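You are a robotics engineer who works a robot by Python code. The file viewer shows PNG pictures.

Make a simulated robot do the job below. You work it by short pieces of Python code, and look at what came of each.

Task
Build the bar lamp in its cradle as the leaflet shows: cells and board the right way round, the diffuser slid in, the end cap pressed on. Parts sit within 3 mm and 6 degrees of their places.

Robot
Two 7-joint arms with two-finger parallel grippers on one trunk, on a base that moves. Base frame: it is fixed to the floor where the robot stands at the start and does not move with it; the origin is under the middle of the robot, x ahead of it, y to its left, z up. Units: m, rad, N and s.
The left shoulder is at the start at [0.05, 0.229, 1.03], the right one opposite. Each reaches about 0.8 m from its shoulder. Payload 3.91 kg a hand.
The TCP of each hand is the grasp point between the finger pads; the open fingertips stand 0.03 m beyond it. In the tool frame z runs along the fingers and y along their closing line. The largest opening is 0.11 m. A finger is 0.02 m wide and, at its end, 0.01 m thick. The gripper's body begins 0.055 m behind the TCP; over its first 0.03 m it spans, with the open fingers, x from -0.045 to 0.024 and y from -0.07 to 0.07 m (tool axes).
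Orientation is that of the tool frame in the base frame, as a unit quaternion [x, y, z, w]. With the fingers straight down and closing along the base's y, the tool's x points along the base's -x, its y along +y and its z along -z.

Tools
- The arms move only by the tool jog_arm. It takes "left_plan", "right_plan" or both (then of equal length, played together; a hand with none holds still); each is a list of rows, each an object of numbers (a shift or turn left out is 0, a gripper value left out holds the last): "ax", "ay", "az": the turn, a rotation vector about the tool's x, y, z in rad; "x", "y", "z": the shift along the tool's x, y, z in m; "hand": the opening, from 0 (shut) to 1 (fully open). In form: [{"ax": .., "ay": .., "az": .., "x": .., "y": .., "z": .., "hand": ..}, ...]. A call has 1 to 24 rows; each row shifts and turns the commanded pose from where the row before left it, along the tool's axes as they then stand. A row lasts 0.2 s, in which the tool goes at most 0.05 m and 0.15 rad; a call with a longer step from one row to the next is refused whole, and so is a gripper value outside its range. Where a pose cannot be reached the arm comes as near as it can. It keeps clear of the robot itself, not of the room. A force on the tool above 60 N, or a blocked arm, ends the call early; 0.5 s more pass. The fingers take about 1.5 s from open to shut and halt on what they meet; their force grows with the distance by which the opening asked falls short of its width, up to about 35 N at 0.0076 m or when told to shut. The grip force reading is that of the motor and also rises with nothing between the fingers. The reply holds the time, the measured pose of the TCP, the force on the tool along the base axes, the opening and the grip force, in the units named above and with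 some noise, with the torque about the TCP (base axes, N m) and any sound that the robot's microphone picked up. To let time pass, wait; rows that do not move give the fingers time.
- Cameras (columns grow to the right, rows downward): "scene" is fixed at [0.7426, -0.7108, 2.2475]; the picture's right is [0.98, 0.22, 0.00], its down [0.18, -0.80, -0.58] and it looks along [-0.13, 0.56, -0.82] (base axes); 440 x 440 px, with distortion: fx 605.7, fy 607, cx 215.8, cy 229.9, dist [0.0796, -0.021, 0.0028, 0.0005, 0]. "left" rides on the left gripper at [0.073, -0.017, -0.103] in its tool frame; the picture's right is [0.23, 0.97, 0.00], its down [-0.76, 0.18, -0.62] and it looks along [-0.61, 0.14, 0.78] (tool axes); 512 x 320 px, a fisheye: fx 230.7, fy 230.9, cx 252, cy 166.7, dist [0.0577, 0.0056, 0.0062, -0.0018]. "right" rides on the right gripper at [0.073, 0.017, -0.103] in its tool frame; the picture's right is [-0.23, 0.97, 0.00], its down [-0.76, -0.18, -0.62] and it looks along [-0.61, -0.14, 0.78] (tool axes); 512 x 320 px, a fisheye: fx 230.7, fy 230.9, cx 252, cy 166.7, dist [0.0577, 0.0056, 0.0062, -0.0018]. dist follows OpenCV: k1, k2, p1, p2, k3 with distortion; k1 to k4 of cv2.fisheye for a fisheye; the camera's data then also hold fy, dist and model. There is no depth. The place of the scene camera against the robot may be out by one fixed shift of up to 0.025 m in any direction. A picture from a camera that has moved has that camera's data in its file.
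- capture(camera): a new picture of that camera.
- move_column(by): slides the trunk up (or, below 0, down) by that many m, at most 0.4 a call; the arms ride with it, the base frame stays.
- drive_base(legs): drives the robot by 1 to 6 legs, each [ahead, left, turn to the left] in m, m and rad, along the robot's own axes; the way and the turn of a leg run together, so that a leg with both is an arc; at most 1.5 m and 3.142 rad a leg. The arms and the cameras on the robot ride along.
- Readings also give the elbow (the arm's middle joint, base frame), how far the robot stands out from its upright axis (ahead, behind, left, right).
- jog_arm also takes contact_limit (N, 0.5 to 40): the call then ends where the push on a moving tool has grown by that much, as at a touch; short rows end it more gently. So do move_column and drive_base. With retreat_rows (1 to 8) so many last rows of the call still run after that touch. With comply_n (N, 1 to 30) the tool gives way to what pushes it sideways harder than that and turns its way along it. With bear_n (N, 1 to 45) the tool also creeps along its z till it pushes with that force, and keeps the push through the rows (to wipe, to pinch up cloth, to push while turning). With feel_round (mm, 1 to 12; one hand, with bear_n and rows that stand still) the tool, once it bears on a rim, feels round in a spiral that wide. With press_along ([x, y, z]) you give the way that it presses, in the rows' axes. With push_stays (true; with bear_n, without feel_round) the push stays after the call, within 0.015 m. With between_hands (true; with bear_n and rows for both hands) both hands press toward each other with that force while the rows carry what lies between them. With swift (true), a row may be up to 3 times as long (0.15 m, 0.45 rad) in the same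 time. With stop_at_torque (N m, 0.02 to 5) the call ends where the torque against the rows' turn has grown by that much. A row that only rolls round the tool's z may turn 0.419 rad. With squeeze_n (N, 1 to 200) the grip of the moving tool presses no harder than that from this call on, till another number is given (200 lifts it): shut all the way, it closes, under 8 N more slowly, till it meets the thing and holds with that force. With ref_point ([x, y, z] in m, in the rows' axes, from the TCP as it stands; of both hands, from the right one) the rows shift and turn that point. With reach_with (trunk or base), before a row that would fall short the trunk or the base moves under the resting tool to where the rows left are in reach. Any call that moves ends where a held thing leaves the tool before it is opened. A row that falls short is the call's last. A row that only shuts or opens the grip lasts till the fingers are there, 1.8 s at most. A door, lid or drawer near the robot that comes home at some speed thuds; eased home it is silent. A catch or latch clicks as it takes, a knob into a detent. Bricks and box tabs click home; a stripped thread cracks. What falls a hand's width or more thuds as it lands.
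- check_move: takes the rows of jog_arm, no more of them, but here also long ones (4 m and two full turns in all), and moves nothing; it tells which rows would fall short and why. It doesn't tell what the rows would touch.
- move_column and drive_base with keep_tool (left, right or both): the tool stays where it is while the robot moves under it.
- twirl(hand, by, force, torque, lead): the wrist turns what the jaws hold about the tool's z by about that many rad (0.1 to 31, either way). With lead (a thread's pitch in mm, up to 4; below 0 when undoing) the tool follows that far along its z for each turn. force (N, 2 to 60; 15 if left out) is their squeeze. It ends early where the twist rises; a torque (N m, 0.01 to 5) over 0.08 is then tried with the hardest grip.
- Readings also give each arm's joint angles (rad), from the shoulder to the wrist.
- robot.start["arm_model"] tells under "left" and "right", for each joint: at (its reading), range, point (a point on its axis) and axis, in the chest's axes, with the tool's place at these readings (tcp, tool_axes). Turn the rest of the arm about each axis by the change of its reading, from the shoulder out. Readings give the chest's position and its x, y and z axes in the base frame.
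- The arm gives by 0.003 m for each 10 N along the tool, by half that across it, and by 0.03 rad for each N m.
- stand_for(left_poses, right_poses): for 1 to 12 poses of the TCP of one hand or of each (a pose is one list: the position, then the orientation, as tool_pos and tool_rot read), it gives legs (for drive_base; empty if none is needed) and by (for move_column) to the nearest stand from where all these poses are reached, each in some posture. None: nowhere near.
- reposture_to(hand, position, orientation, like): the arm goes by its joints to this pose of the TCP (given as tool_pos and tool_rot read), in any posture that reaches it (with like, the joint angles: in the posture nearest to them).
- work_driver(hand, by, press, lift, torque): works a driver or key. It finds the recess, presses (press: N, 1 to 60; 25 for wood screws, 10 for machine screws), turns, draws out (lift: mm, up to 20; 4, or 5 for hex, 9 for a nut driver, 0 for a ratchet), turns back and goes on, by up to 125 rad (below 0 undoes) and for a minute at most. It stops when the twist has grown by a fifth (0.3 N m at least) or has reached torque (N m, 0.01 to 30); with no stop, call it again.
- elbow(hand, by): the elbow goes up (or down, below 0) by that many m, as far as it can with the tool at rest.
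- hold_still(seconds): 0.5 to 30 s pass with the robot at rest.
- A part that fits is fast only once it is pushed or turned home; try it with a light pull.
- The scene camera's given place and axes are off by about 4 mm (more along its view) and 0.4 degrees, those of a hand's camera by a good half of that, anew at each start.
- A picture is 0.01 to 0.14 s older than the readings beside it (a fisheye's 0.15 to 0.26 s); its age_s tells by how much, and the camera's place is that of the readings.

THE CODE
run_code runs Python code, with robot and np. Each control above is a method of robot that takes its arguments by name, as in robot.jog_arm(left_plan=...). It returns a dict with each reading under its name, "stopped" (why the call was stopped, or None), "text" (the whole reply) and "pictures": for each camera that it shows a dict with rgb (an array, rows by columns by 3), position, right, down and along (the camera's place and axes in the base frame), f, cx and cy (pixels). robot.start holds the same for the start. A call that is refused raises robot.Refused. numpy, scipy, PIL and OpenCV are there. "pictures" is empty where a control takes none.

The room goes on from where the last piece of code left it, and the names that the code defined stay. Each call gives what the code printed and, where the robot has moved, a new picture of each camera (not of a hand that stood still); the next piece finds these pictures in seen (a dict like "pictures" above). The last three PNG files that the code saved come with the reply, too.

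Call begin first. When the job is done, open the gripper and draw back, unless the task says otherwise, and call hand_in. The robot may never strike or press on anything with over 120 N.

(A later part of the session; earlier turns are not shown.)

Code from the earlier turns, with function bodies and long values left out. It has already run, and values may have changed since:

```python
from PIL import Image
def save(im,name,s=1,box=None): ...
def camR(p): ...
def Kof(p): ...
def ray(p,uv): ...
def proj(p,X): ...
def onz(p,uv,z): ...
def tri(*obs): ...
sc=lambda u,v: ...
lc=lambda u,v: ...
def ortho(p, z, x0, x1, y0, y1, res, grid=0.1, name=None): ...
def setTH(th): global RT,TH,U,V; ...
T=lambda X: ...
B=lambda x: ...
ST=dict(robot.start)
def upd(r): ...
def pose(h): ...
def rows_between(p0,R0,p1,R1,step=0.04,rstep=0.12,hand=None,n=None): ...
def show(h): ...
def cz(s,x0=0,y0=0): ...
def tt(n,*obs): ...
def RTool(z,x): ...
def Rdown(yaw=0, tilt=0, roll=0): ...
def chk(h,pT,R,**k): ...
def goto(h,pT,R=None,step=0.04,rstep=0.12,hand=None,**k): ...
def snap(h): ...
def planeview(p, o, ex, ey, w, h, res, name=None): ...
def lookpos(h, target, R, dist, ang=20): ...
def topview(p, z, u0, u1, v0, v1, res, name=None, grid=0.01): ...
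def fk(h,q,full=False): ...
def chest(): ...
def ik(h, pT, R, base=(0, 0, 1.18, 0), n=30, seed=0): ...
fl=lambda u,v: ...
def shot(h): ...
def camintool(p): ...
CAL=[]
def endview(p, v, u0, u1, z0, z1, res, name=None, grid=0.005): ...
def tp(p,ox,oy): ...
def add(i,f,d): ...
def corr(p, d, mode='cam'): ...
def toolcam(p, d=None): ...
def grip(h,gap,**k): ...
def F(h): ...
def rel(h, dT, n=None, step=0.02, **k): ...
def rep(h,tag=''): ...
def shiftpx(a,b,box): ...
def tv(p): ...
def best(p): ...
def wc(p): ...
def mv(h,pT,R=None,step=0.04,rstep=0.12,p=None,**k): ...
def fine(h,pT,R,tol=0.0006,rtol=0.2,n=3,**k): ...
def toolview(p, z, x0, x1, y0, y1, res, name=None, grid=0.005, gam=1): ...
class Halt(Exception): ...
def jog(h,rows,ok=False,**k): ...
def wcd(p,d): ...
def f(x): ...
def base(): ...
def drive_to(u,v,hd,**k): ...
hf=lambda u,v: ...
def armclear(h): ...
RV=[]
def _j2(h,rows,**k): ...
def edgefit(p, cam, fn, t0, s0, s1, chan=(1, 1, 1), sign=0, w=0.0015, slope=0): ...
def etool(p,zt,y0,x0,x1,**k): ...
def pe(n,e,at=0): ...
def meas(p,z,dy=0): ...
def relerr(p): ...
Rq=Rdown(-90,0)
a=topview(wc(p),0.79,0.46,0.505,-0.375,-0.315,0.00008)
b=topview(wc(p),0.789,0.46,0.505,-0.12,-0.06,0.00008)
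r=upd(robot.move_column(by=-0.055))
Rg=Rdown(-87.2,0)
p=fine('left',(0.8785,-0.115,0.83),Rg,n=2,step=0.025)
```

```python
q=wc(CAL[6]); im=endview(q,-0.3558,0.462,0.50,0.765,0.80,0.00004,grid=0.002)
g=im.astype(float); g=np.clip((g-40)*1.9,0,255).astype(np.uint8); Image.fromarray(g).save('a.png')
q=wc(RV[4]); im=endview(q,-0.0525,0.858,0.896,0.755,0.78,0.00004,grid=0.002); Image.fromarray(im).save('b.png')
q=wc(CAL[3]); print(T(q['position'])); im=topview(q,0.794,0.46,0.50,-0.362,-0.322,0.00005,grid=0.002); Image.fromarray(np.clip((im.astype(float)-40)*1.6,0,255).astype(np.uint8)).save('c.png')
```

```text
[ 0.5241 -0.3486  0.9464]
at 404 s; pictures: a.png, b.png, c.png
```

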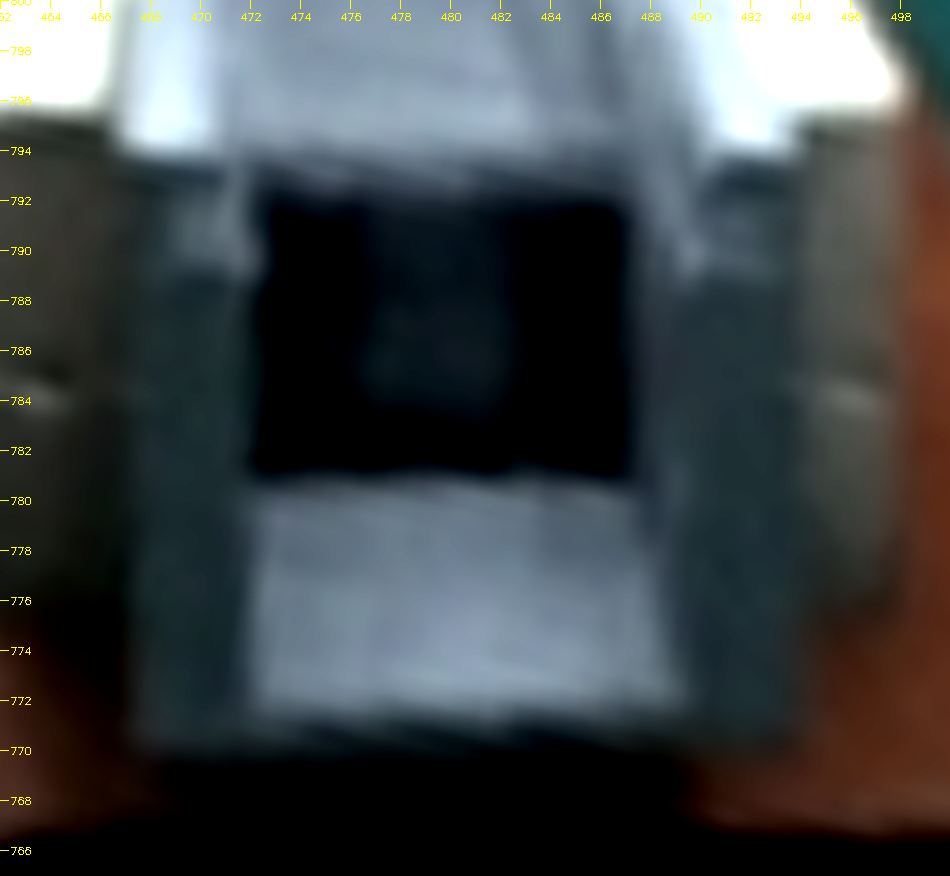

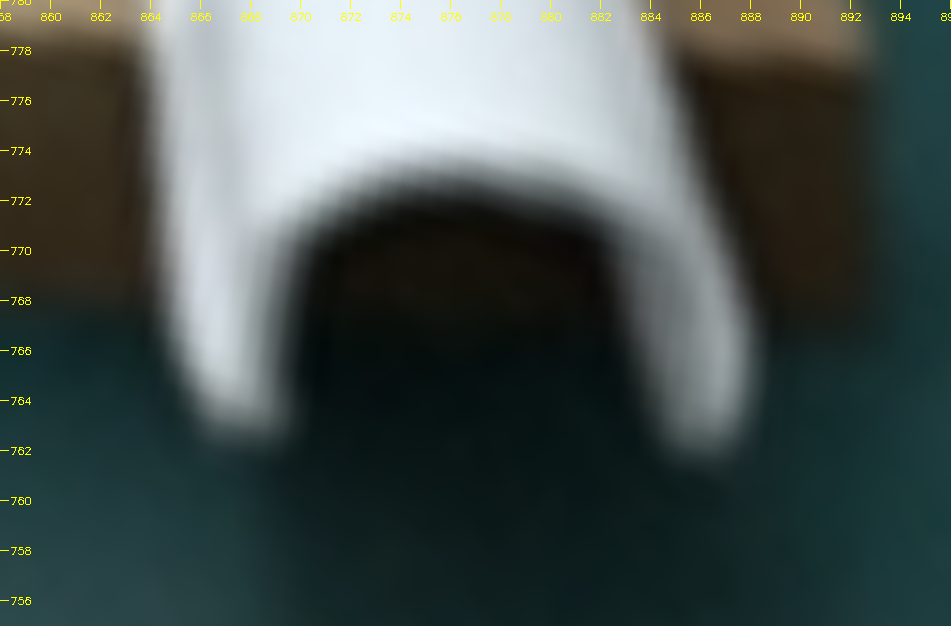

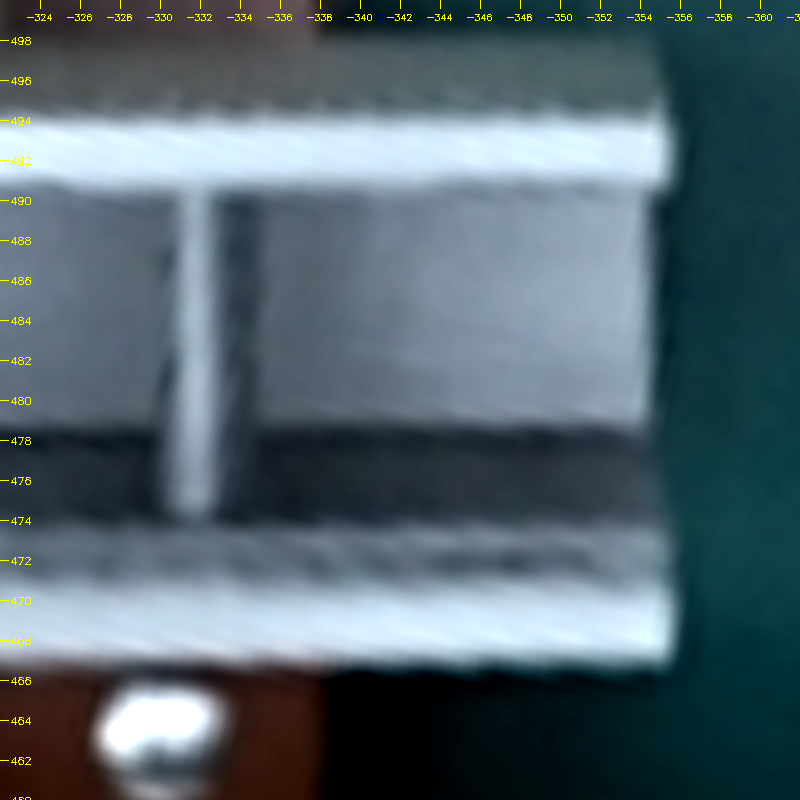

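```python
pos,R=best(p); tgt=T(pos+R.apply([-0.0055,0.0013,0])); print(tgt)
mv('left',np.array((tgt[0],tgt[1],0.797)),Rg,step=0.012,p=p)
p=shot('left'); a0=toolview(p,T(best(p)[0])[2]-0.763,-0.06,0.08,-0.025,0.025,0.00013)
mv('left',np.array((tgt[0],tgt[1],0.7875)),Rg,step=0.002,p=p,contact_limit=3)
p=shot('left'); print(T(best(p)[0]),T(p['tp']),F('left'),armclear('left'))
r=jog('left',[dict(hand=0.0),{},{}],squeeze_n=25); show('left')
p=shot('left'); dg0=p; print(T(best(p)[0])); a=toolview(p,0.0245,-0.06,0.08,-0.025,0.025,0.00013)
rel('left',(0,0,0.006),n=3); p=shot('left'); show('left'); dg1=p
upd(robot.hold_still(seconds=5)); p=shot('left'); show('left'); dg2=p
c=toolview(p,0.0245,-0.06,0.08,-0.025,0.025,0.00013)
Image.fromarray(np.hstack([a0,a,c])).save('a.png')
for q in (dg0,dg1,dg2):
    pe('d-',etool(q,0.0245,-0.0116,0.04,0.06,sign=1),0.05); pe('d+',etool(q,0.0245,0.0116,0.04,0.06,sign=-1),0.05); pe('d+long',etool(q,0.0245,0.0116,-0.04,0.06,sign=-1),0.0)
```

```text
[ 0.8805 -0.1207  0.8304]
[ 0.8804 -0.1208  0.7878] [ 0.8807 -0.1207  0.787 ] [-0.2598  0.1803  0.5   ] forearm 0.126 hand 0.163
left T [ 0.8807 -0.1207  0.787 ] z [-0.001  0.004 -1.   ] y [ 0.999  0.047 -0.001] gap 0.0219 gf 20.3 F [ 0.2 -0.7  0.7] q [0.543, 1.223, -0.44, 0.752, 1.272, -1.445, -0.981] elb [0.616 0.016 1.021]
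[ 0.8804 -0.1208  0.7879]
left T [ 0.8813 -0.1201  0.7942] z [-0.001  0.004 -1.   ] y [ 0.999  0.047 -0.001] gap 0.0219 gf 20.6 F [-0.3  0.4 -0.9] q [0.541, 1.234, -0.436, 0.766, 1.276, -1.456, -0.976] elb [0.62  0.016 1.026]
left T [ 0.8812 -0.1202  0.7942] z [-0.001  0.002 -1.   ] y [ 0.999  0.046 -0.001] gap 0.0219 gf 20.5 F [-0.   1.4 -0.3] q [0.541, 1.234, -0.436, 0.764, 1.276, -1.456, -0.976] elb [0.62  0.016 1.026]
d-         -11.86 mm  -0.150 deg  rms 0.02
d+         11.28 mm  4.729 deg  rms 0.37
d+long     11.14 mm  -0.478 deg  rms 0.61
d-         -11.86 mm  -0.070 deg  rms 0.01
d+         11.25 mm  4.518 deg  rms 0.34
d+long     11.21 mm  -0.495 deg  rms 0.60
d-         -11.84 mm  -0.032 deg  rms 0.01
d+         11.22 mm  4.910 deg  rms 0.33
d+long     11.21 mm  -0.494 deg  rms 0.60
at 417 s; pictures: scene, left, a.png
```

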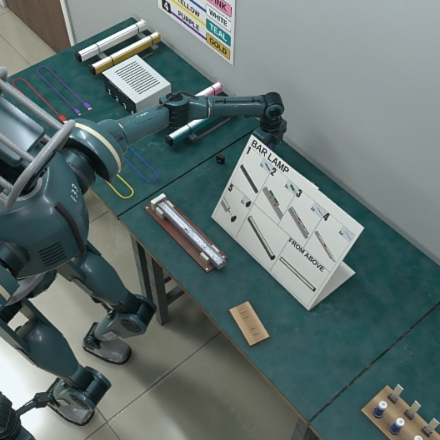

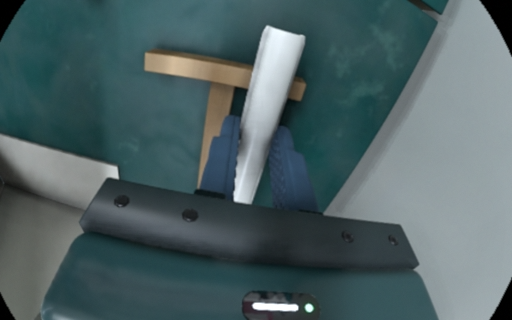

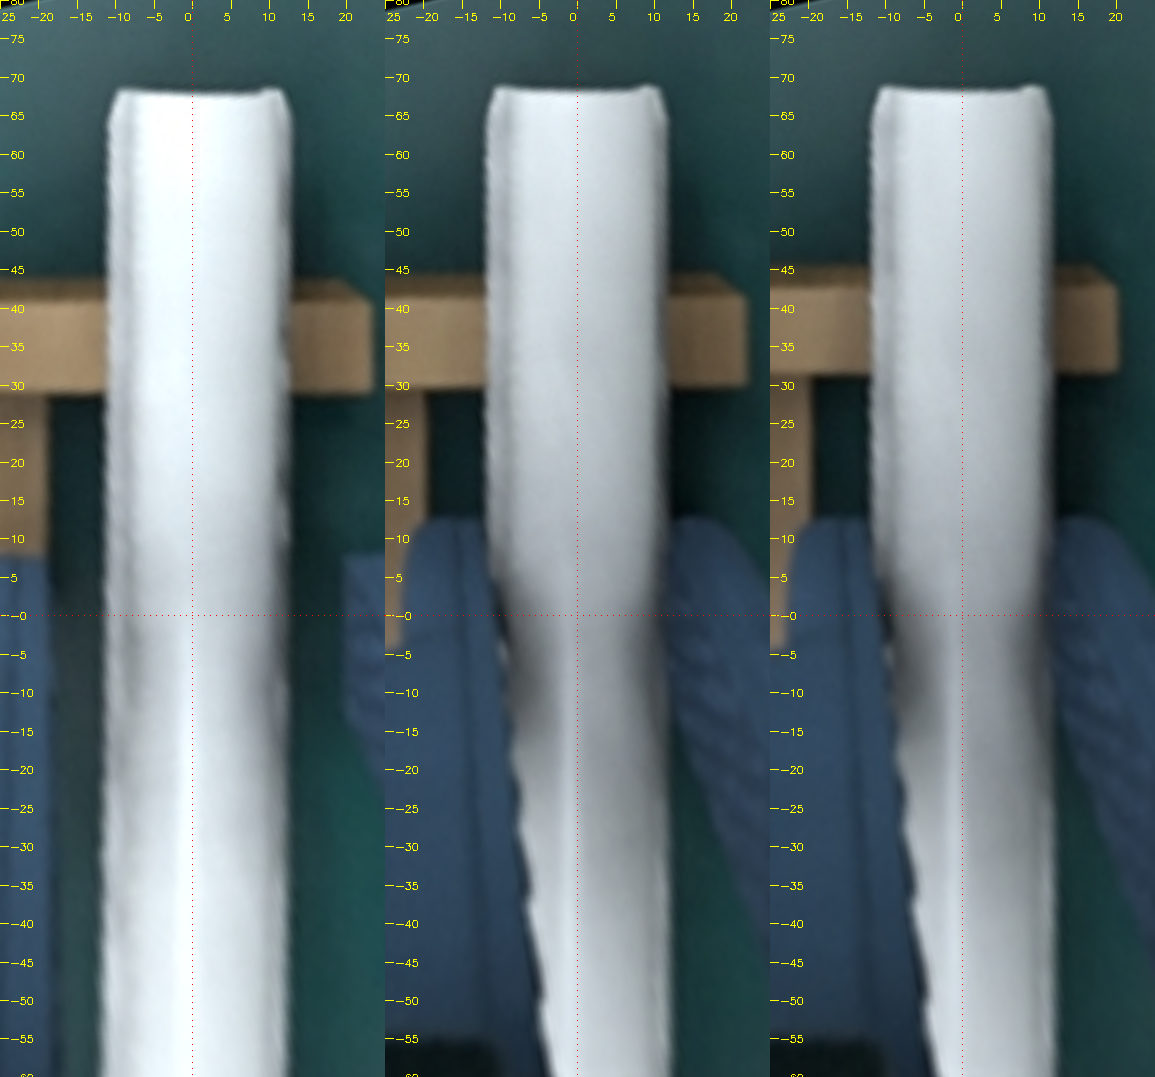

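```python
rel('left',(0,0,0.04),step=0.01)
mv('left',np.array((0.835,-0.09,0.88)),Rg,step=0.015)
mv('left',np.array((0.825,-0.08,1.05)),Rg,step=0.02); show('left')
r=upd(robot.move_column(by=0.06)); print(r['stopped'],ST['chest position']); show('left')
assert T(pose('left')[0])[2]>1.095
mv('left',np.array((0.62,-0.14,1.108)),Rg,step=0.02)
mv('left',np.array((0.50,-0.33,1.02)),Rdown(-90,0),step=0.02)
mv('left',np.array((0.4813,-0.43,0.90)),Rdown(-90,0),step=0.02); show('left')
p=fine('left',(0.4813,-0.431,0.835),Rdown(-90,0),n=2,step=0.015); show('left')
z=T(best(p)[0])[2]
a=toolview(p,0.0245,0.02,0.09,-0.03,0.03,0.0001); b=toolview(p,z-0.794,0.02,0.09,-0.03,0.03,0.0001)
Image.fromarray(np.hstack([a,b])).save('a.png')
pe('d-',etool(p,0.0245,-0.0116,0.04,0.06,sign=1),0.05)
```

```text
left T [ 0.8266 -0.0799  1.0496] z [-0.001 -0.003 -1.   ] y [ 0.998  0.056 -0.001] gap 0.0219 gf 21.1 F [ 0.7 -1.   0.9] q [0.215, 2.023, -0.452, 1.213, 2.059, -1.541, -0.857] elb [0.581 0.09  1.238]
None [0.1083, 0.0321, 1.1699]
left T [ 0.8262 -0.0798  1.1088] z [-0.002 -0.001 -1.   ] y [ 0.998  0.056 -0.002] gap 0.0219 gf 20.7 F [ 0.8  0.1 -0.8] q [0.199, 2.037, -0.461, 1.211, 2.082, -1.529, -0.864] elb [0.576 0.089 1.302]
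left T [ 0.4831 -0.4287  0.9003] z [ 0.003 -0.001 -1.   ] y [1.    0.001 0.003] gap 0.0219 gf 20.9 F [-0.4  0.3 -0.2] q [-1.155, 2.566, 0.688, 1.665, 1.929, -0.932, 0.421] elb [ 0.562 -0.199  1.261]
['left hand out of reach, approached as far as the arm can: row 1 (row 1: joint 1, 2 at its end (1 is at the shoulder); short by 0.013 m and 0.0 rad)']
['left hand out of reach, approached as far as the arm can: row 1 (row 1: joint 1, 2 at its end (1 is at the shoulder); short by 0.01 m and 0.0 rad)']
fine 2 [ 1.2  4.  61.2] [-0.31  0.13  0.07] F [ 1.  -0.1  0.1]
left T [ 0.4829 -0.4276  0.896 ] z [-0.003 -0.005 -1.   ] y [ 1.     0.001 -0.003] gap 0.0219 gf 20.6 F [ 1.  -0.1  0.1] q [-1.159, 2.559, 0.682, 1.672, 1.92, -0.918, 0.424] elb [ 0.566 -0.2    1.263]
d-         -11.76 mm  0.027 deg  rms 0.03
at 436 s; pictures: scene, right, left, a.png
```

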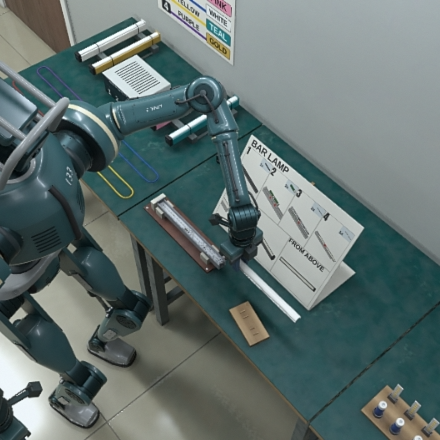

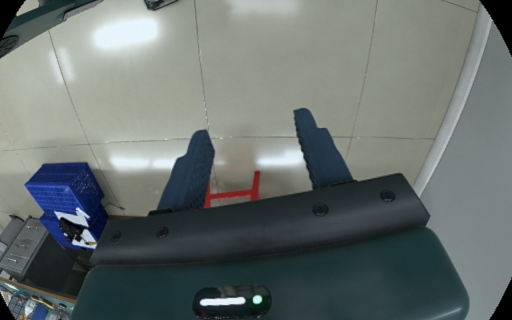

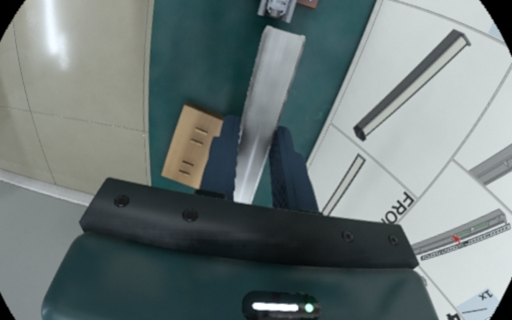

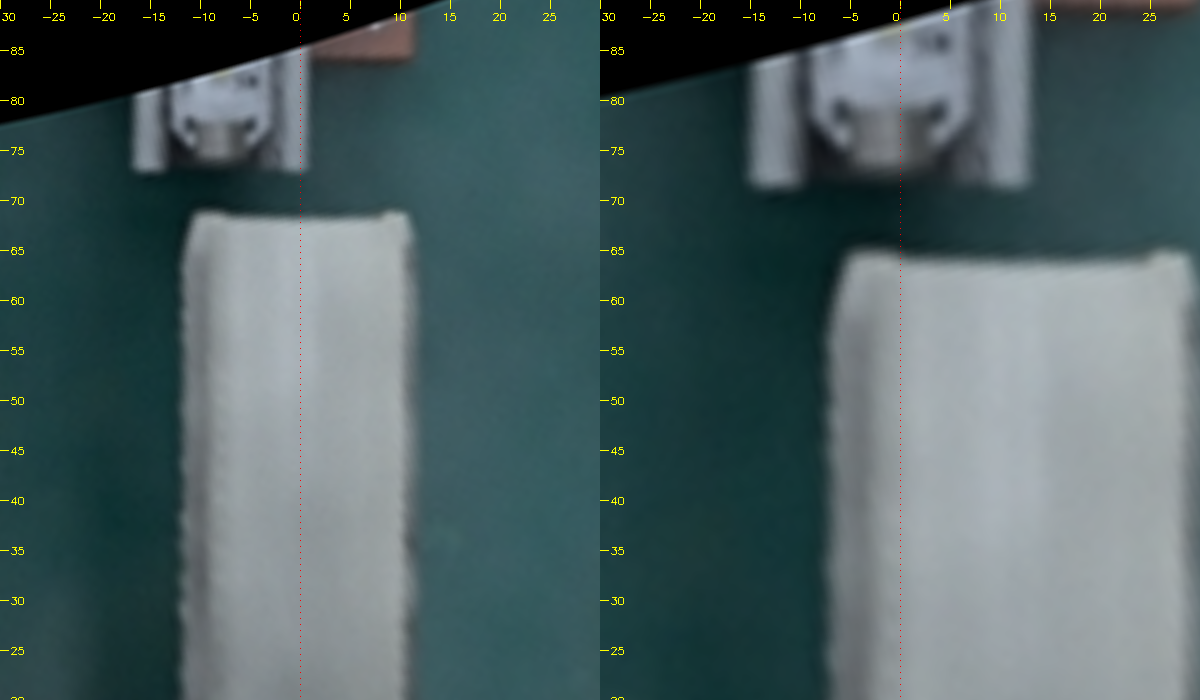

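```python
rel('left',(0,0,0.015),n=2); show('left')
r=upd(robot.elbow(hand='left',by=-0.2)); print(r['stopped'],[l for l in r['text'].split('\n') if 'elbow' in l or 'short' in l]); show('left'); print(armclear('left'))
chk('left',(0.4813,-0.431,0.816),Rdown(-90,0))
```

```text
left T [ 0.4837 -0.4276  0.9108] z [-0.003 -0.005 -1.   ] y [ 1.     0.001 -0.003] gap 0.0219 gf 20.6 F [0.1 0.2 0.2] q [-1.126, 2.548, 0.691, 1.682, 1.937, -0.948, 0.414] elb [ 0.567 -0.19   1.27 ]
None ['left_elbow: [0.4881, 0.348, 1.2599]', 'right_elbow: [-0.0373, -0.478, 1.2167]']
left T [ 0.484  -0.4275  0.9108] z [-0.003 -0.005 -1.   ] y [ 1.     0.001 -0.003] gap 0.0219 gf 20.5 F [ 0.5 -0.3 -0.3] q [-1.157, 2.52, 0.742, 1.682, 1.895, -0.983, 0.429] elb [ 0.571 -0.182  1.26 ]
forearm 0.264 hand 0.251
left hand would fall short: row 1 (row 1: joint 1, 2 at its end (1 is at the shoulder); short by 0.079 m and 0.0 rad; another posture of the arm reaches the last pose; with reach_with the robot looks for a place from which the rows are in reach)
at 437 s; pictures: scene, left
```

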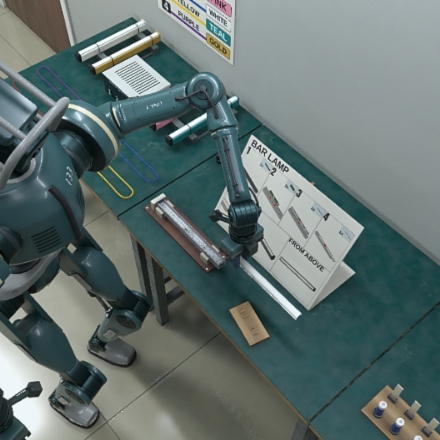

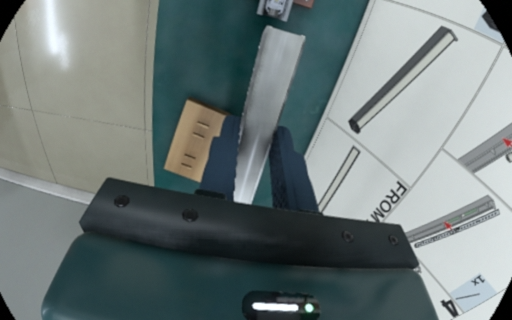

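```python
rel('left',(0.02,0,0.06),step=0.02); show('left')
u0,v0,h0=base(); drive_to(u0-0.02,v0-0.03,h0)
r=upd(robot.move_column(by=-0.12)); print(r['stopped'],ST['chest position']); show('left')
chk('left',(0.4813,-0.431,0.816),Rdown(-90,0)); chk('left',(0.4813,-0.365,0.816),Rdown(-90,0))
p=fine('left',(0.4813,-0.431,0.835),Rdown(-90,0),n=2,step=0.015); show('left')
z=T(best(p)[0])[2]
a=toolview(p,0.0245,0.02,0.09,-0.03,0.03,0.0001); b=toolview(p,z-0.794,0.02,0.09,-0.03,0.03,0.0001)
Image.fromarray(np.hstack([a,b])).save('a.png')
pe('d-',etool(p,0.0245,-0.0116,0.04,0.06,sign=1),0.05)
```

```text
left T [ 0.5042 -0.4271  0.9716] z [-0.003 -0.005 -1.   ] y [ 1.     0.001 -0.003] gap 0.0219 gf 20.3 F [-0.2  0.9 -0.6] q [-1.038, 2.463, 0.77, 1.669, 1.974, -1.117, 0.337] elb [ 0.575 -0.161  1.284]
None [  0.072  -0.098 -67.639] [0.538, 0.295, 0.488, 0.593]
None [0.1213, -0.0017, 1.0536]
left T [ 0.4839 -0.4576  0.8523] z [-0.003 -0.005 -1.   ] y [ 1.     0.001 -0.003] gap 0.0219 gf 20.9 F [-0.4 -0.5 -1.9] q [-1.042, 2.463, 0.766, 1.669, 1.972, -1.112, 0.339] elb [ 0.555 -0.195  1.169]
every row is in reach
every row is in reach
fine 2 [-0.3  0.2 -0.6] [-0.05 -0.18  0.12] F [0.1 0.4 0.1]
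left T [ 0.4813 -0.4306  0.8339] z [ 0.003 -0.001 -1.   ] y [1.    0.001 0.003] gap 0.0219 gf 20.5 F [0.1 0.4 0.1] q [-1.025, 2.414, 0.719, 1.777, 1.911, -1.065, 0.396] elb [ 0.562 -0.177  1.162]
d-         -11.79 mm  0.231 deg  rms 0.05
at 445 s; pictures: scene, right, left, a.png
```

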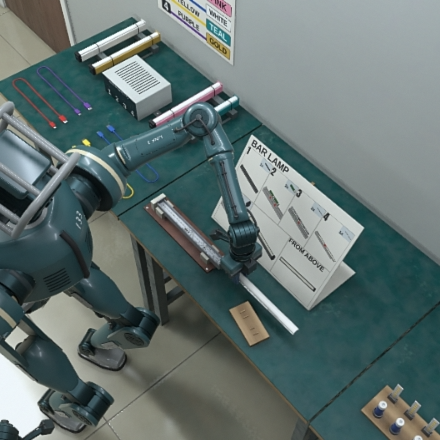

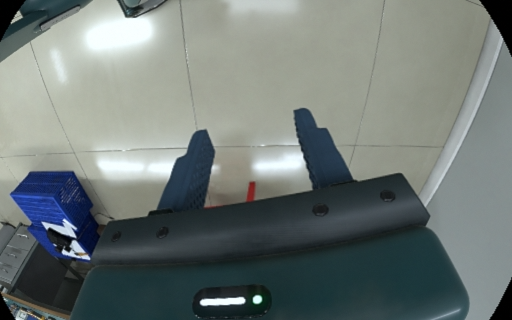

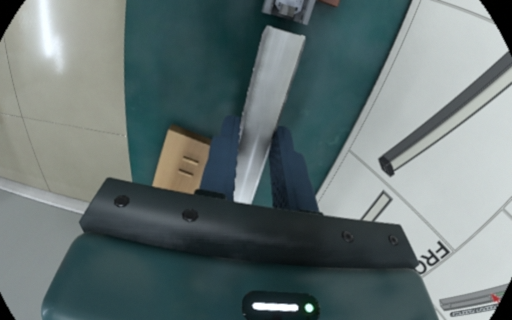

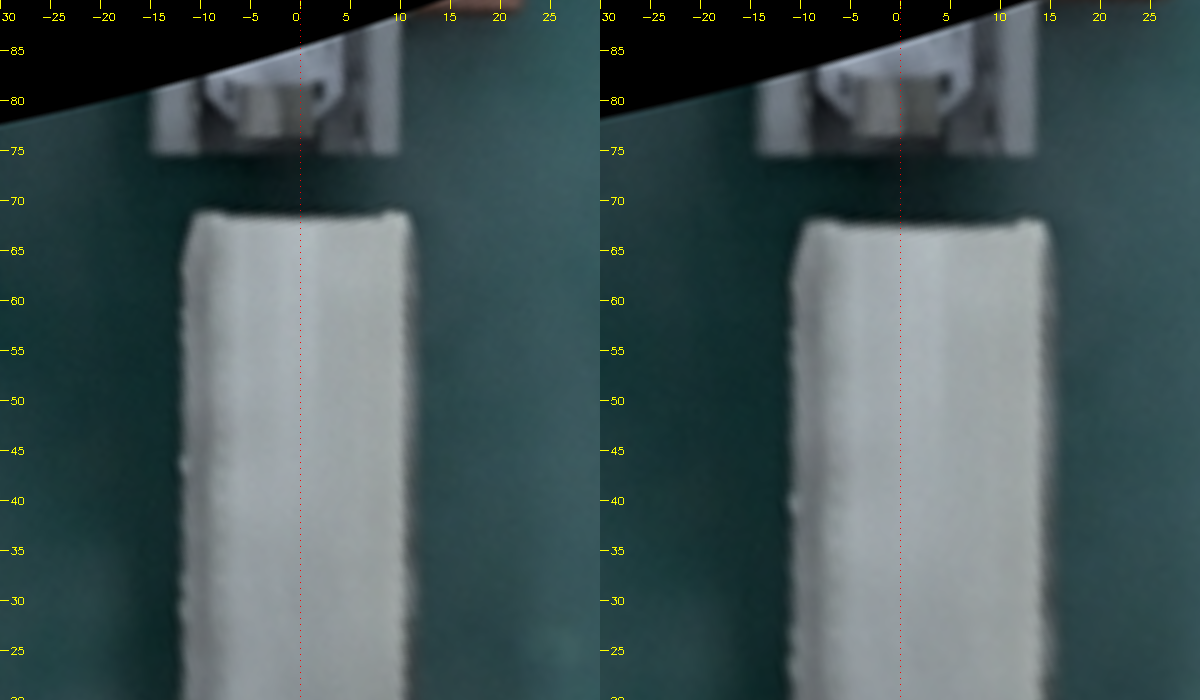

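```python
pos=T(best(p)[0])
rel('left',(0,0.001,0.8157-pos[2]),n=4)
zs=[]
for i in range(3):
    p=shot('left'); zs.append(T(best(p)[0])); 
    if i<2: rel('left',(0,0.001,0),n=1)
print(np.array(zs)); show('left'); z=np.mean(zs,0)[2]
a=toolview(p,z-0.7915,0.055,0.088,-0.02,0.02,0.00005,grid=0.002); b=toolview(p,z-0.794,0.055,0.088,-0.02,0.02,0.00005,grid=0.002)
Image.fromarray(np.hstack([a,b])).save('a.png')
```

```text
[[ 0.4811 -0.4297  0.8158]
 [ 0.4816 -0.4286  0.8161]
 [ 0.4809 -0.4264  0.8161]]
left T [ 0.4814 -0.427   0.8157] z [ 0.003 -0.001 -1.   ] y [1.    0.001 0.003] gap 0.0219 gf 20.6 F [ 0.8 -0.2 -0.5] q [-1.058, 2.416, 0.7, 1.784, 1.88, -1.021, 0.412] elb [ 0.567 -0.18   1.159]
at 449 s; pictures: scene, left, a.png
```

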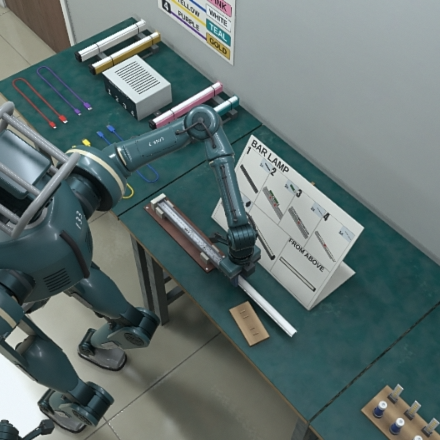

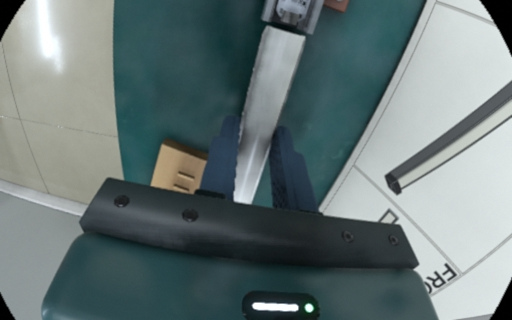

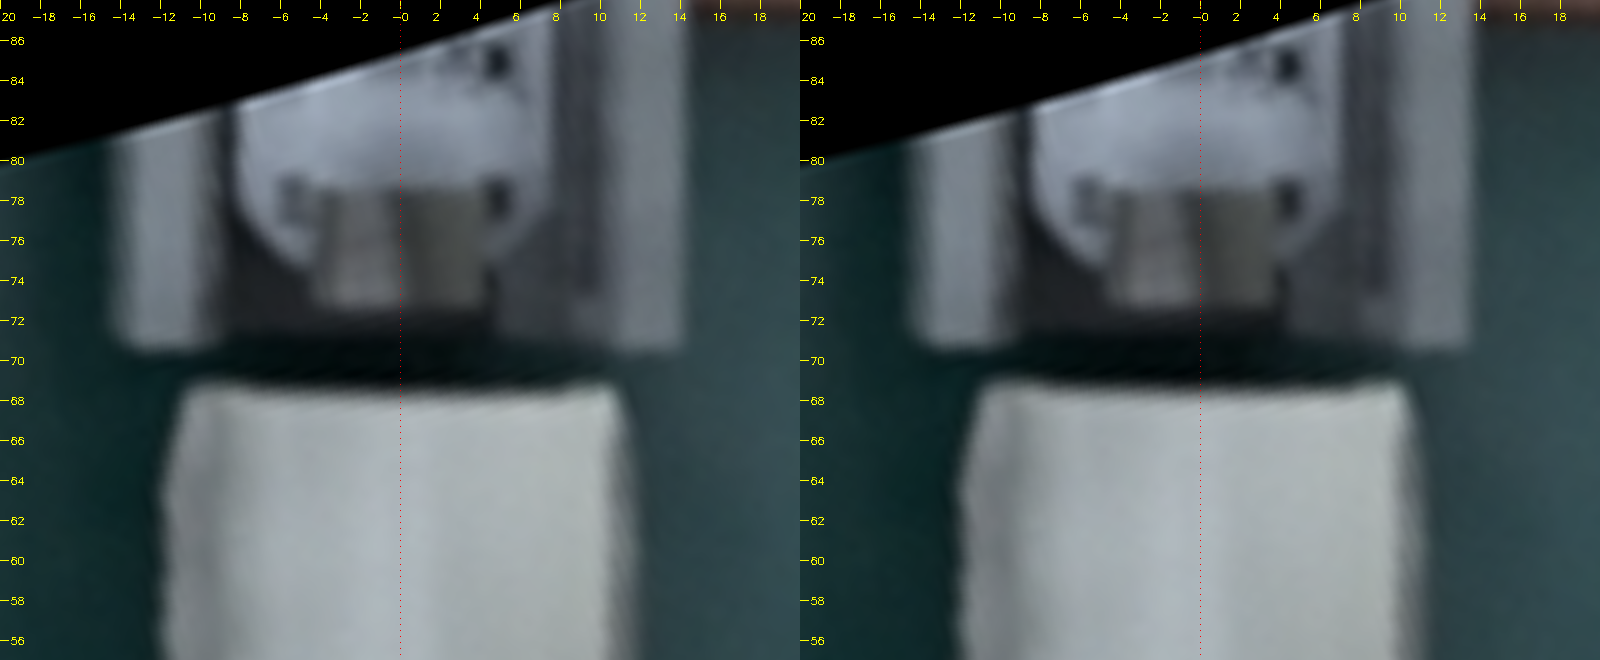

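```python
r=rel('left',(-0.0002,0.012,0),n=18,contact_limit=3.0)
p=shot('left'); z=T(best(p)[0])[2]; print(T(best(p)[0]),F('left'),T(ST['left_wrist_torque'])); show('left')
toolview(p,z-0.793,0.04,0.088,-0.02,0.02,0.00006,'a.png',grid=0.002);
```

```text
STOPPED stopped in row 8 (left hand): the force on the tool changed by as much as was asked; the commanded pose now lies on the row's line, as far along as the tool got
[ 0.4807 -0.4248  0.8159] [-0.6009 -0.6993 -1.3   ] [-0.004 -0.028  0.03 ]
left T [ 0.4818 -0.4252  0.8159] z [ 0.001 -0.002 -1.   ] y [1.    0.001 0.001] gap 0.0219 gf 20.3 F [-0.6 -0.7 -1.3] q [-1.051, 2.405, 0.696, 1.796, 1.874, -1.018, 0.412] elb [ 0.564 -0.179  1.159]
at 451 s; pictures: scene, a.png
```

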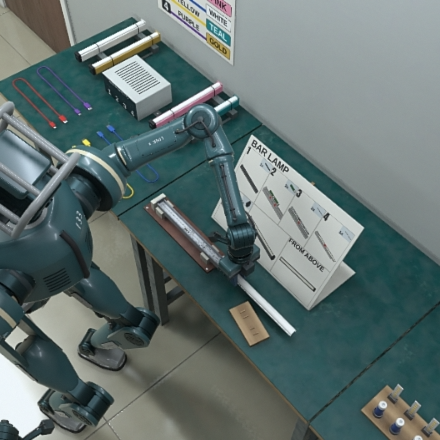

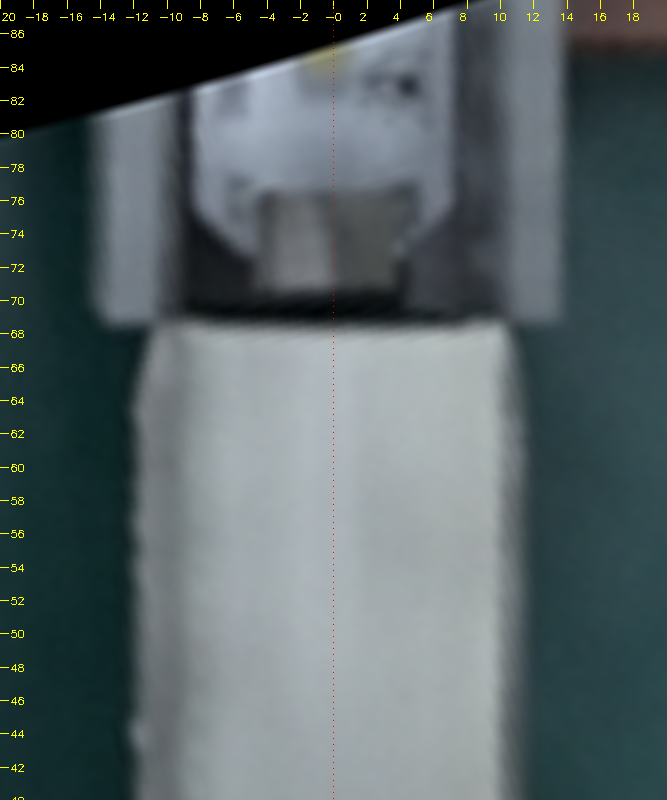

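```python
def attempt(dz,du=0,push=0.009,lim=2.5):
    rel('left',(0,-0.003,0),n=2); rel('left',(du,0,dz),n=1)
    p=shot('left'); a=T(best(p)[0])
    r=rel('left',(0,push,0),n=int(push/0.0005),contact_limit=lim)
    p=shot('left'); b=T(best(p)[0]); print('from',a,'to',b,F('left').round(1),T(ST['left_wrist_torque']).round(2))
    return p,r['stopped']
p,st=attempt(-0.0008)
toolview(p,T(best(p)[0])[2]-0.793,0.04,0.088,-0.02,0.02,0.00006,'a.png',grid=0.002);
```

```text
from [ 0.481  -0.4265  0.8153] to [ 0.4817 -0.4186  0.8143] [ 0.7 -0.4 -0.5] [ 0.02  0.01 -0.01]
at 457 s; pictures: scene, left, a.png
```

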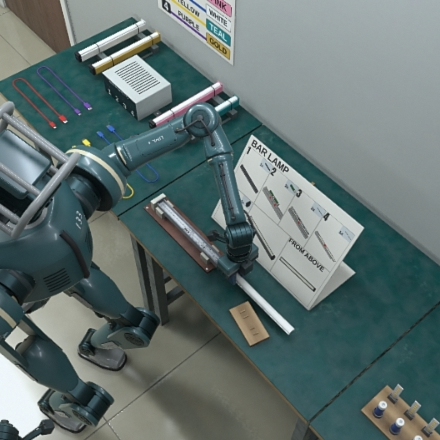

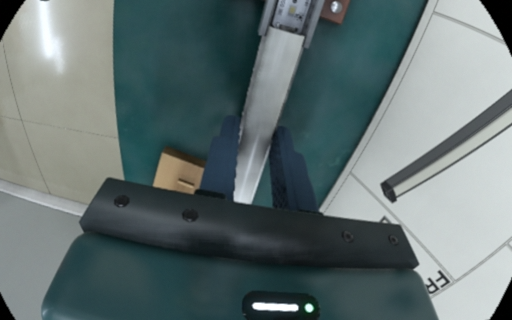

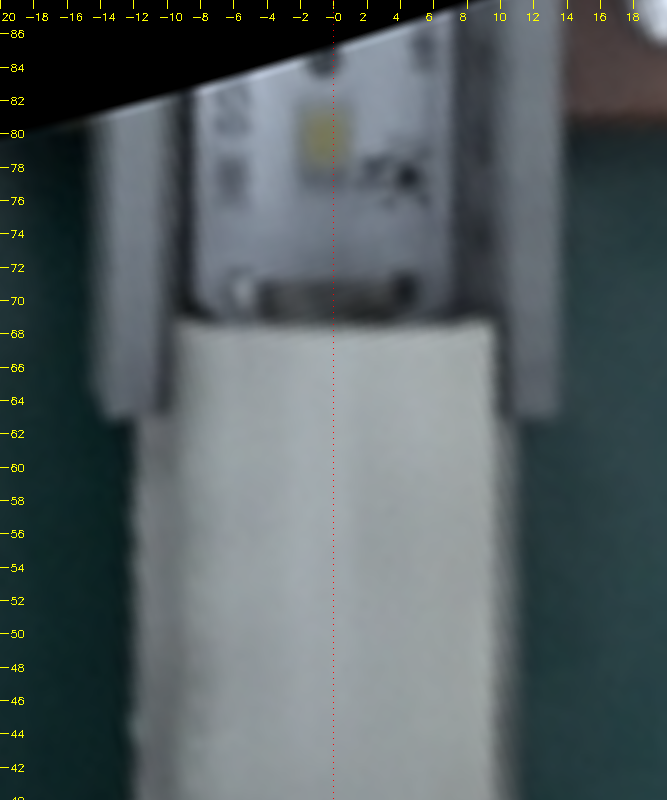

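```python
for i in range(3):
    r=rel('left',(0,0.016,0),n=10,contact_limit=5)
    p=shot('left'); print(T(best(p)[0]),F('left').round(1),T(ST['left_wrist_torque']).round(2))
    if r['stopped']: break
show('left')
toolview(p,T(best(p)[0])[2]-0.793,-0.02,0.088,-0.035,0.035,0.00012,'a.png');
```

```text
[ 0.4818 -0.4011  0.8148] [ 1.1  0.1 -1. ] [0.01 0.01 0.02]
[ 0.4818 -0.3858  0.8143] [-0.5  0.7  0.6] [ 0.01 -0.03 -0.01]
[ 0.4812 -0.3705  0.8144] [ 0.4  0.4 -0.6] [0.01 0.01 0.02]
left T [ 0.4823 -0.3705  0.8154] z [ 0.  0. -1.] y [1.    0.001 0.   ] gap 0.0219 gf 21.0 F [ 0.4  0.4 -0.6] q [-0.946, 2.272, 0.602, 1.997, 1.773, -1.005, 0.482] elb [ 0.581 -0.135  1.162]
at 466 s; pictures: scene, left, a.png
```

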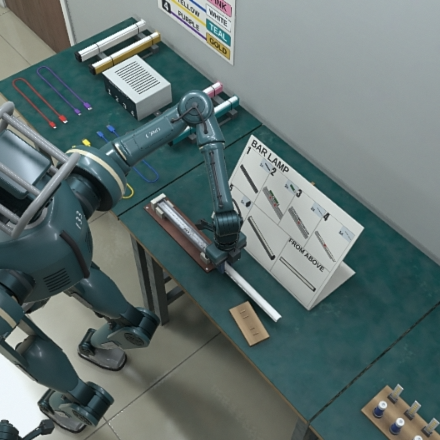

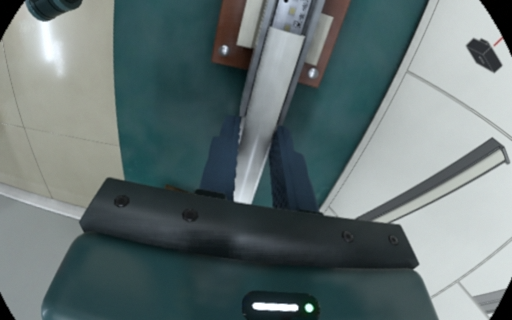

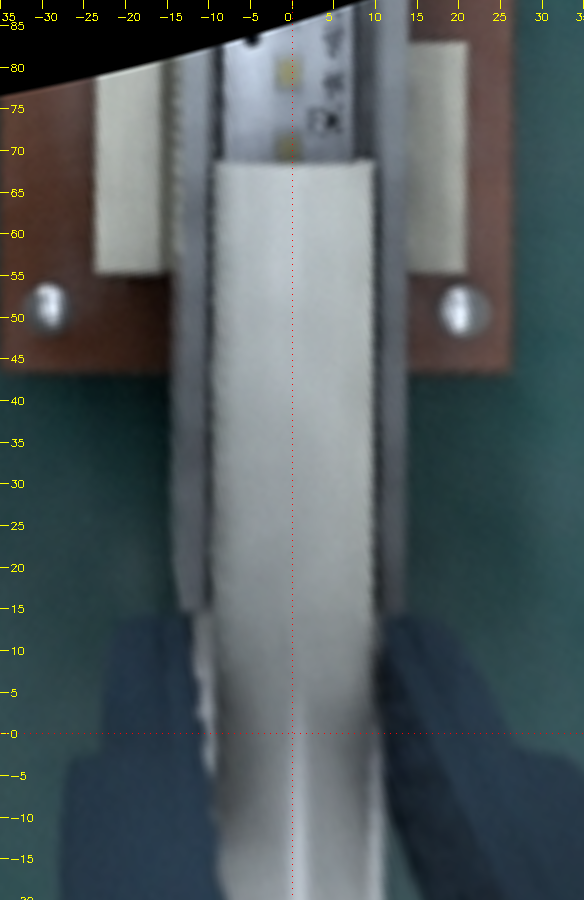

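```python
chk('left',(0.4815,-0.447,0.8125),Rdown(-90,0))
r=jog('left',[dict(hand=0.036/0.11),{},{}],ok=True); show('left')
rel('left',(0,-0.06,-0.0015),n=6)
p=shot('left'); print(T(best(p)[0]),F('left').round(1)); show('left')
toolview(p,T(best(p)[0])[2]-0.79,-0.06,0.088,-0.035,0.035,0.00015,'a.png');
```

```text
every row is in reach
left T [ 0.4823 -0.3705  0.8154] z [ 0.  0. -1.] y [1.    0.001 0.   ] gap 0.036 gf 0.0 F [0.5 0.1 0.9] q [-0.946, 2.272, 0.602, 1.997, 1.773, -1.005, 0.482] elb [ 0.581 -0.135  1.162]
[ 0.4807 -0.4294  0.814 ] [-0.   0.7  0.5]
left T [ 0.4812 -0.4297  0.8144] z [ 0.  0. -1.] y [1.    0.001 0.   ] gap 0.036 gf 0.0 F [-0.   0.7  0.5] q [-1.063, 2.428, 0.696, 1.773, 1.888, -1.011, 0.403] elb [ 0.566 -0.185  1.16 ]
at 469 s; pictures: scene, left, a.png
```

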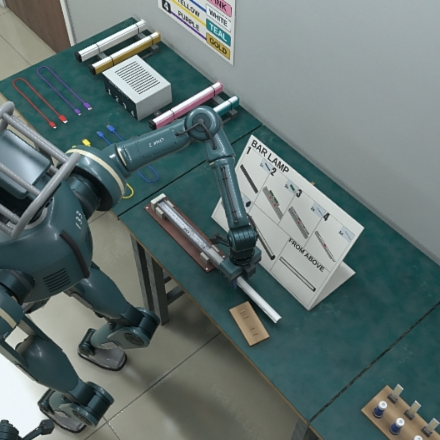

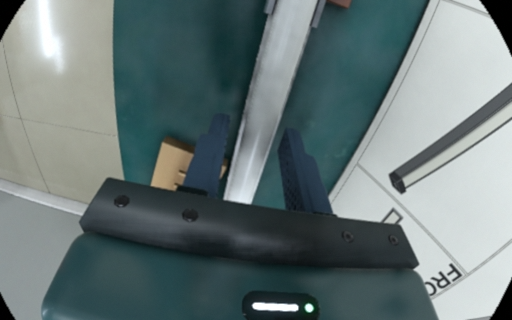

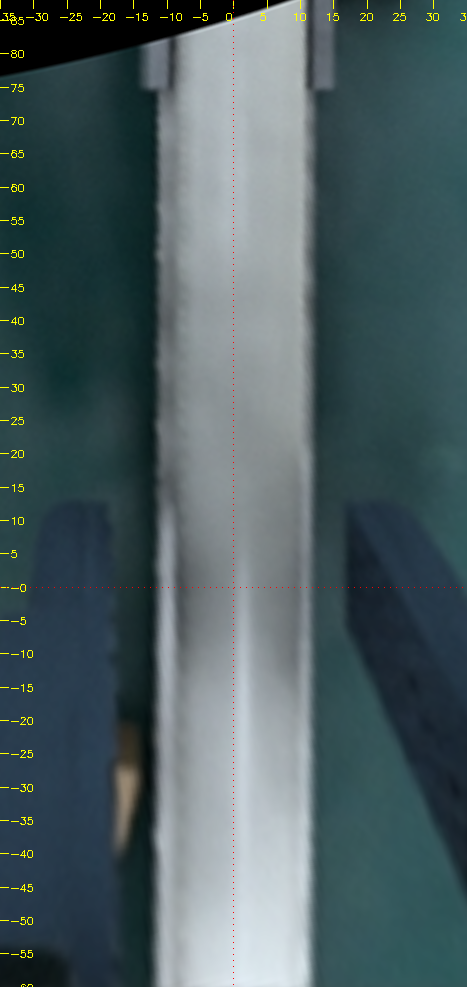

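```python
def stroke(L,rise):
    jog('left',[dict(hand=0.0),{}],squeeze_n=12); print('gap',ST['left_finger_gap'],F('left').round(1))
    for i in range(3):
        r=rel('left',(0,L/3,rise/3),n=10,contact_limit=6)
        upd(robot.hold_still(seconds=0.5)); print(T(pose('left')[0]),F('left').round(1),T(ST['left_wrist_torque']).round(2))
        if r['stopped']: raise Halt('stroke')
    jog('left',[dict(hand=0.036/0.11),{}],ok=True)
rel('left',(0.0004,0,-0.001),n=1)
stroke(0.059,0.0012)
rel('left',(0,-0.072,-0.001),n=6)
stroke(0.072,0.0008)
p=shot('left'); print(T(best(p)[0]),F('left').round(1)); show('left')
toolview(p,T(best(p)[0])[2]-0.79,-0.06,0.088,-0.035,0.035,0.00015,'a.png');
```

```text
gap 0.0228 [ 0.8  0.5 -0.3]
[ 0.4817 -0.4117  0.813 ] [ 0.7 -1.6  2.8] [-0.13 -0.01 -0.05]
[ 0.4823 -0.391   0.8131] [-0.6 -1.8  2.6] [-0.06  0.    0.01]
[ 0.4822 -0.3692  0.8127] [-0.2 -0.8  2.5] [-0.02 -0.02 -0.01]
gap 0.0224 [ 0.3 -1.   0.5]
[ 0.4817 -0.4194  0.8115] [-1.  -0.8  0. ] [-0.04  0.05  0.04]
[ 0.4814 -0.3936  0.8136] [-0.9  0.3 -0.4] [-0.06 -0.02  0.03]
[ 0.4816 -0.3704  0.8123] [-0.5  0.8  0.3] [-0.01 -0.01 -0.01]
[ 0.4817 -0.3702  0.8123] [-0.6  0.2 -0.1]
left T [ 0.4816 -0.3704  0.8123] z [-0.006  0.004 -1.   ] y [ 1.     0.001 -0.006] gap 0.0364 gf 0.1 F [-0.6  0.2 -0.1] q [-0.956, 2.269, 0.606, 1.988, 1.777, -1.005, 0.471] elb [ 0.583 -0.137  1.161]
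at 494 s; pictures: scene, left, a.png
```

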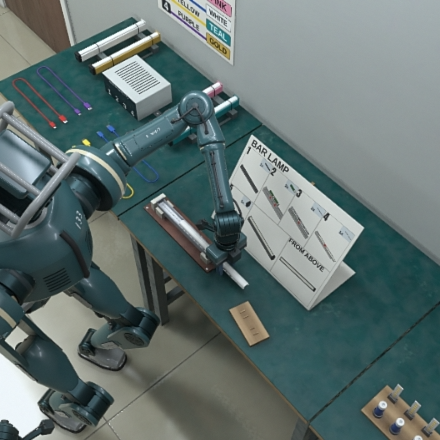

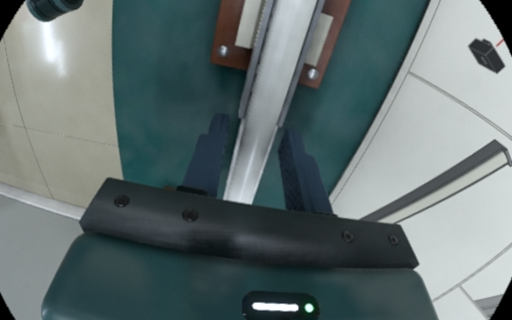

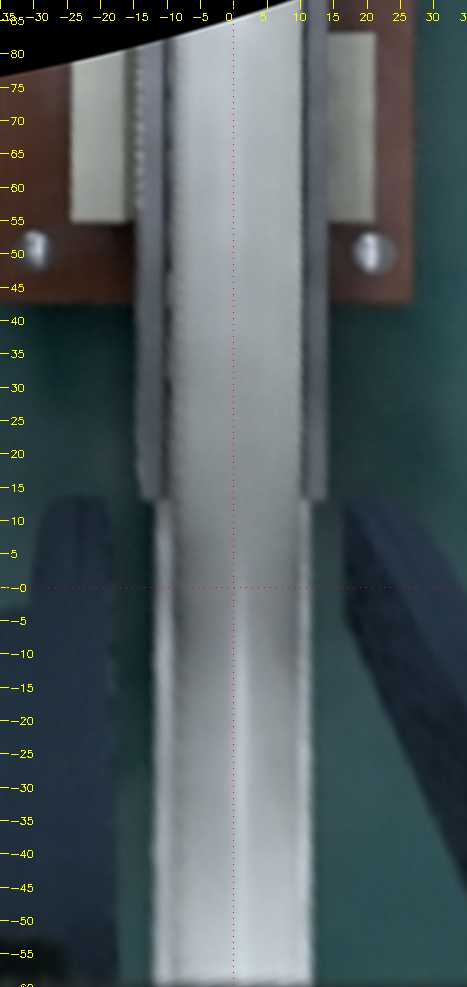

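```python
rel('left',(0,-0.072,0),n=6)
stroke(0.071,0.0)
rel('left',(0,-0.045,0.004),n=5)
p=shot('left'); print(T(best(p)[0]),F('left').round(1)); show('left')
toolview(p,T(best(p)[0])[2]-0.791,-0.03,0.088,-0.035,0.035,0.00012,'a.png');
```

```text
gap 0.0228 [-0.   0.4  0.1]
[ 0.4832 -0.4175  0.811 ] [-1.  -0.4  0.7] [-0.   -0.03 -0.02]
[ 0.4817 -0.3938  0.8114] [-0.8 -0.7  0.9] [-0.06  0.    0.03]
[ 0.4818 -0.3699  0.8122] [ 1.1 -0.3  0.4] [-0.04 -0.    0.04]
[ 0.4815 -0.4152  0.8165] [-0.1  0.   0.1]
left T [ 0.4823 -0.4153  0.8169] z [-0.005  0.003 -1.   ] y [ 1.    -0.001 -0.005] gap 0.0365 gf 0.1 F [-0.1  0.   0.1] q [-1.028, 2.389, 0.67, 1.827, 1.876, -1.007, 0.41] elb [ 0.569 -0.172  1.166]
at 508 s; pictures: scene, left, a.png
```

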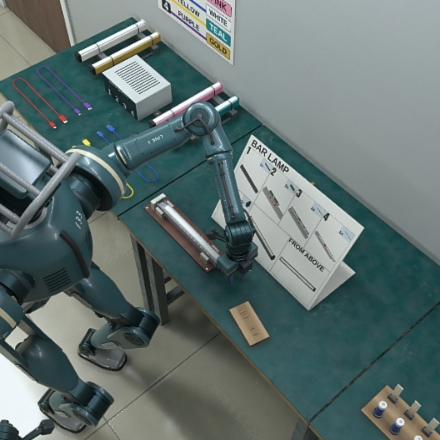

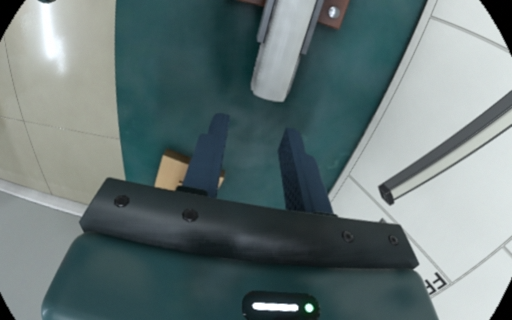

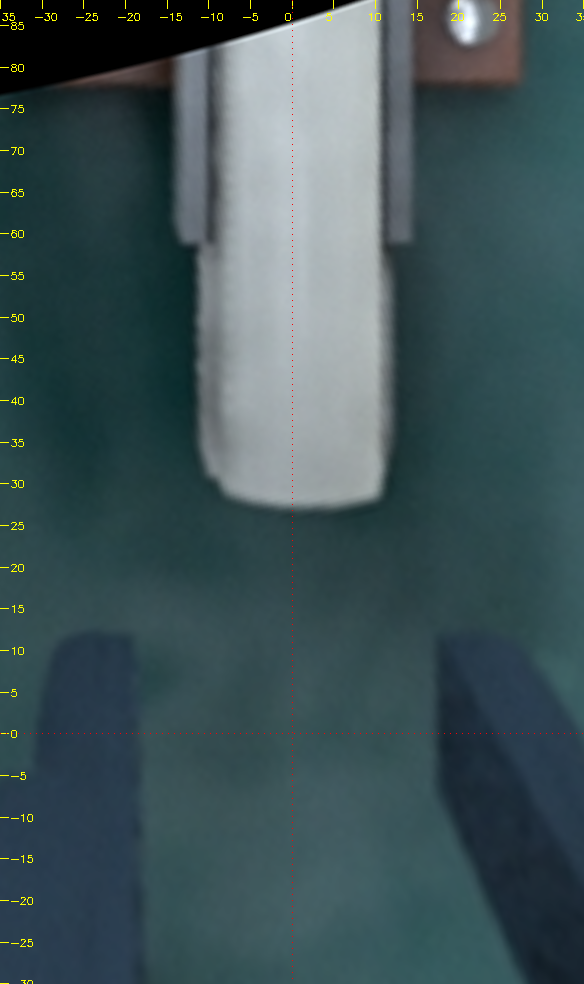

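```python
jog('left',[dict(hand=0.0),{}],squeeze_n=12)
rel('left',(0,0.016,-0.001),n=2)
r=rel('left',(0,0.028,0),n=16,contact_limit=5); show('left')
if not r['stopped']:
    r=rel('left',(0,0.009,0),n=18,contact_limit=5); show('left')
rel('left',(0,-0.012,0),n=3); rel('left',(0,0,0.03),n=3)
mv('left',np.array((0.495,-0.415,0.845)),Rdown(-90,0)); p=shot('left'); print(T(wc(p)['position']))
topview(wc(p),0.795,0.46,0.505,-0.385,-0.33,0.00007,'a.png',grid=0.005);
```

```text
left T [ 0.4822 -0.3716  0.8156] z [-0.006  0.    -1.   ] y [ 1.    -0.001 -0.006] gap 0.0001 gf 27.2 F [ 0.4 -0.2  0.1] q [-0.942, 2.281, 0.593, 1.986, 1.794, -0.998, 0.464] elb [ 0.583 -0.137  1.164]
left T [ 0.4818 -0.3642  0.8159] z [-0.006 -0.002 -1.   ] y [ 1.    -0.003 -0.006] gap 0.0001 gf 27.3 F [-0.3 -3.6 -0.7] q [-0.932, 2.248, 0.592, 2.014, 1.77, -1.011, 0.475] elb [ 0.582 -0.127  1.159]
[ 0.4749 -0.3378  0.9518]
at 523 s; pictures: scene, left, a.png
```

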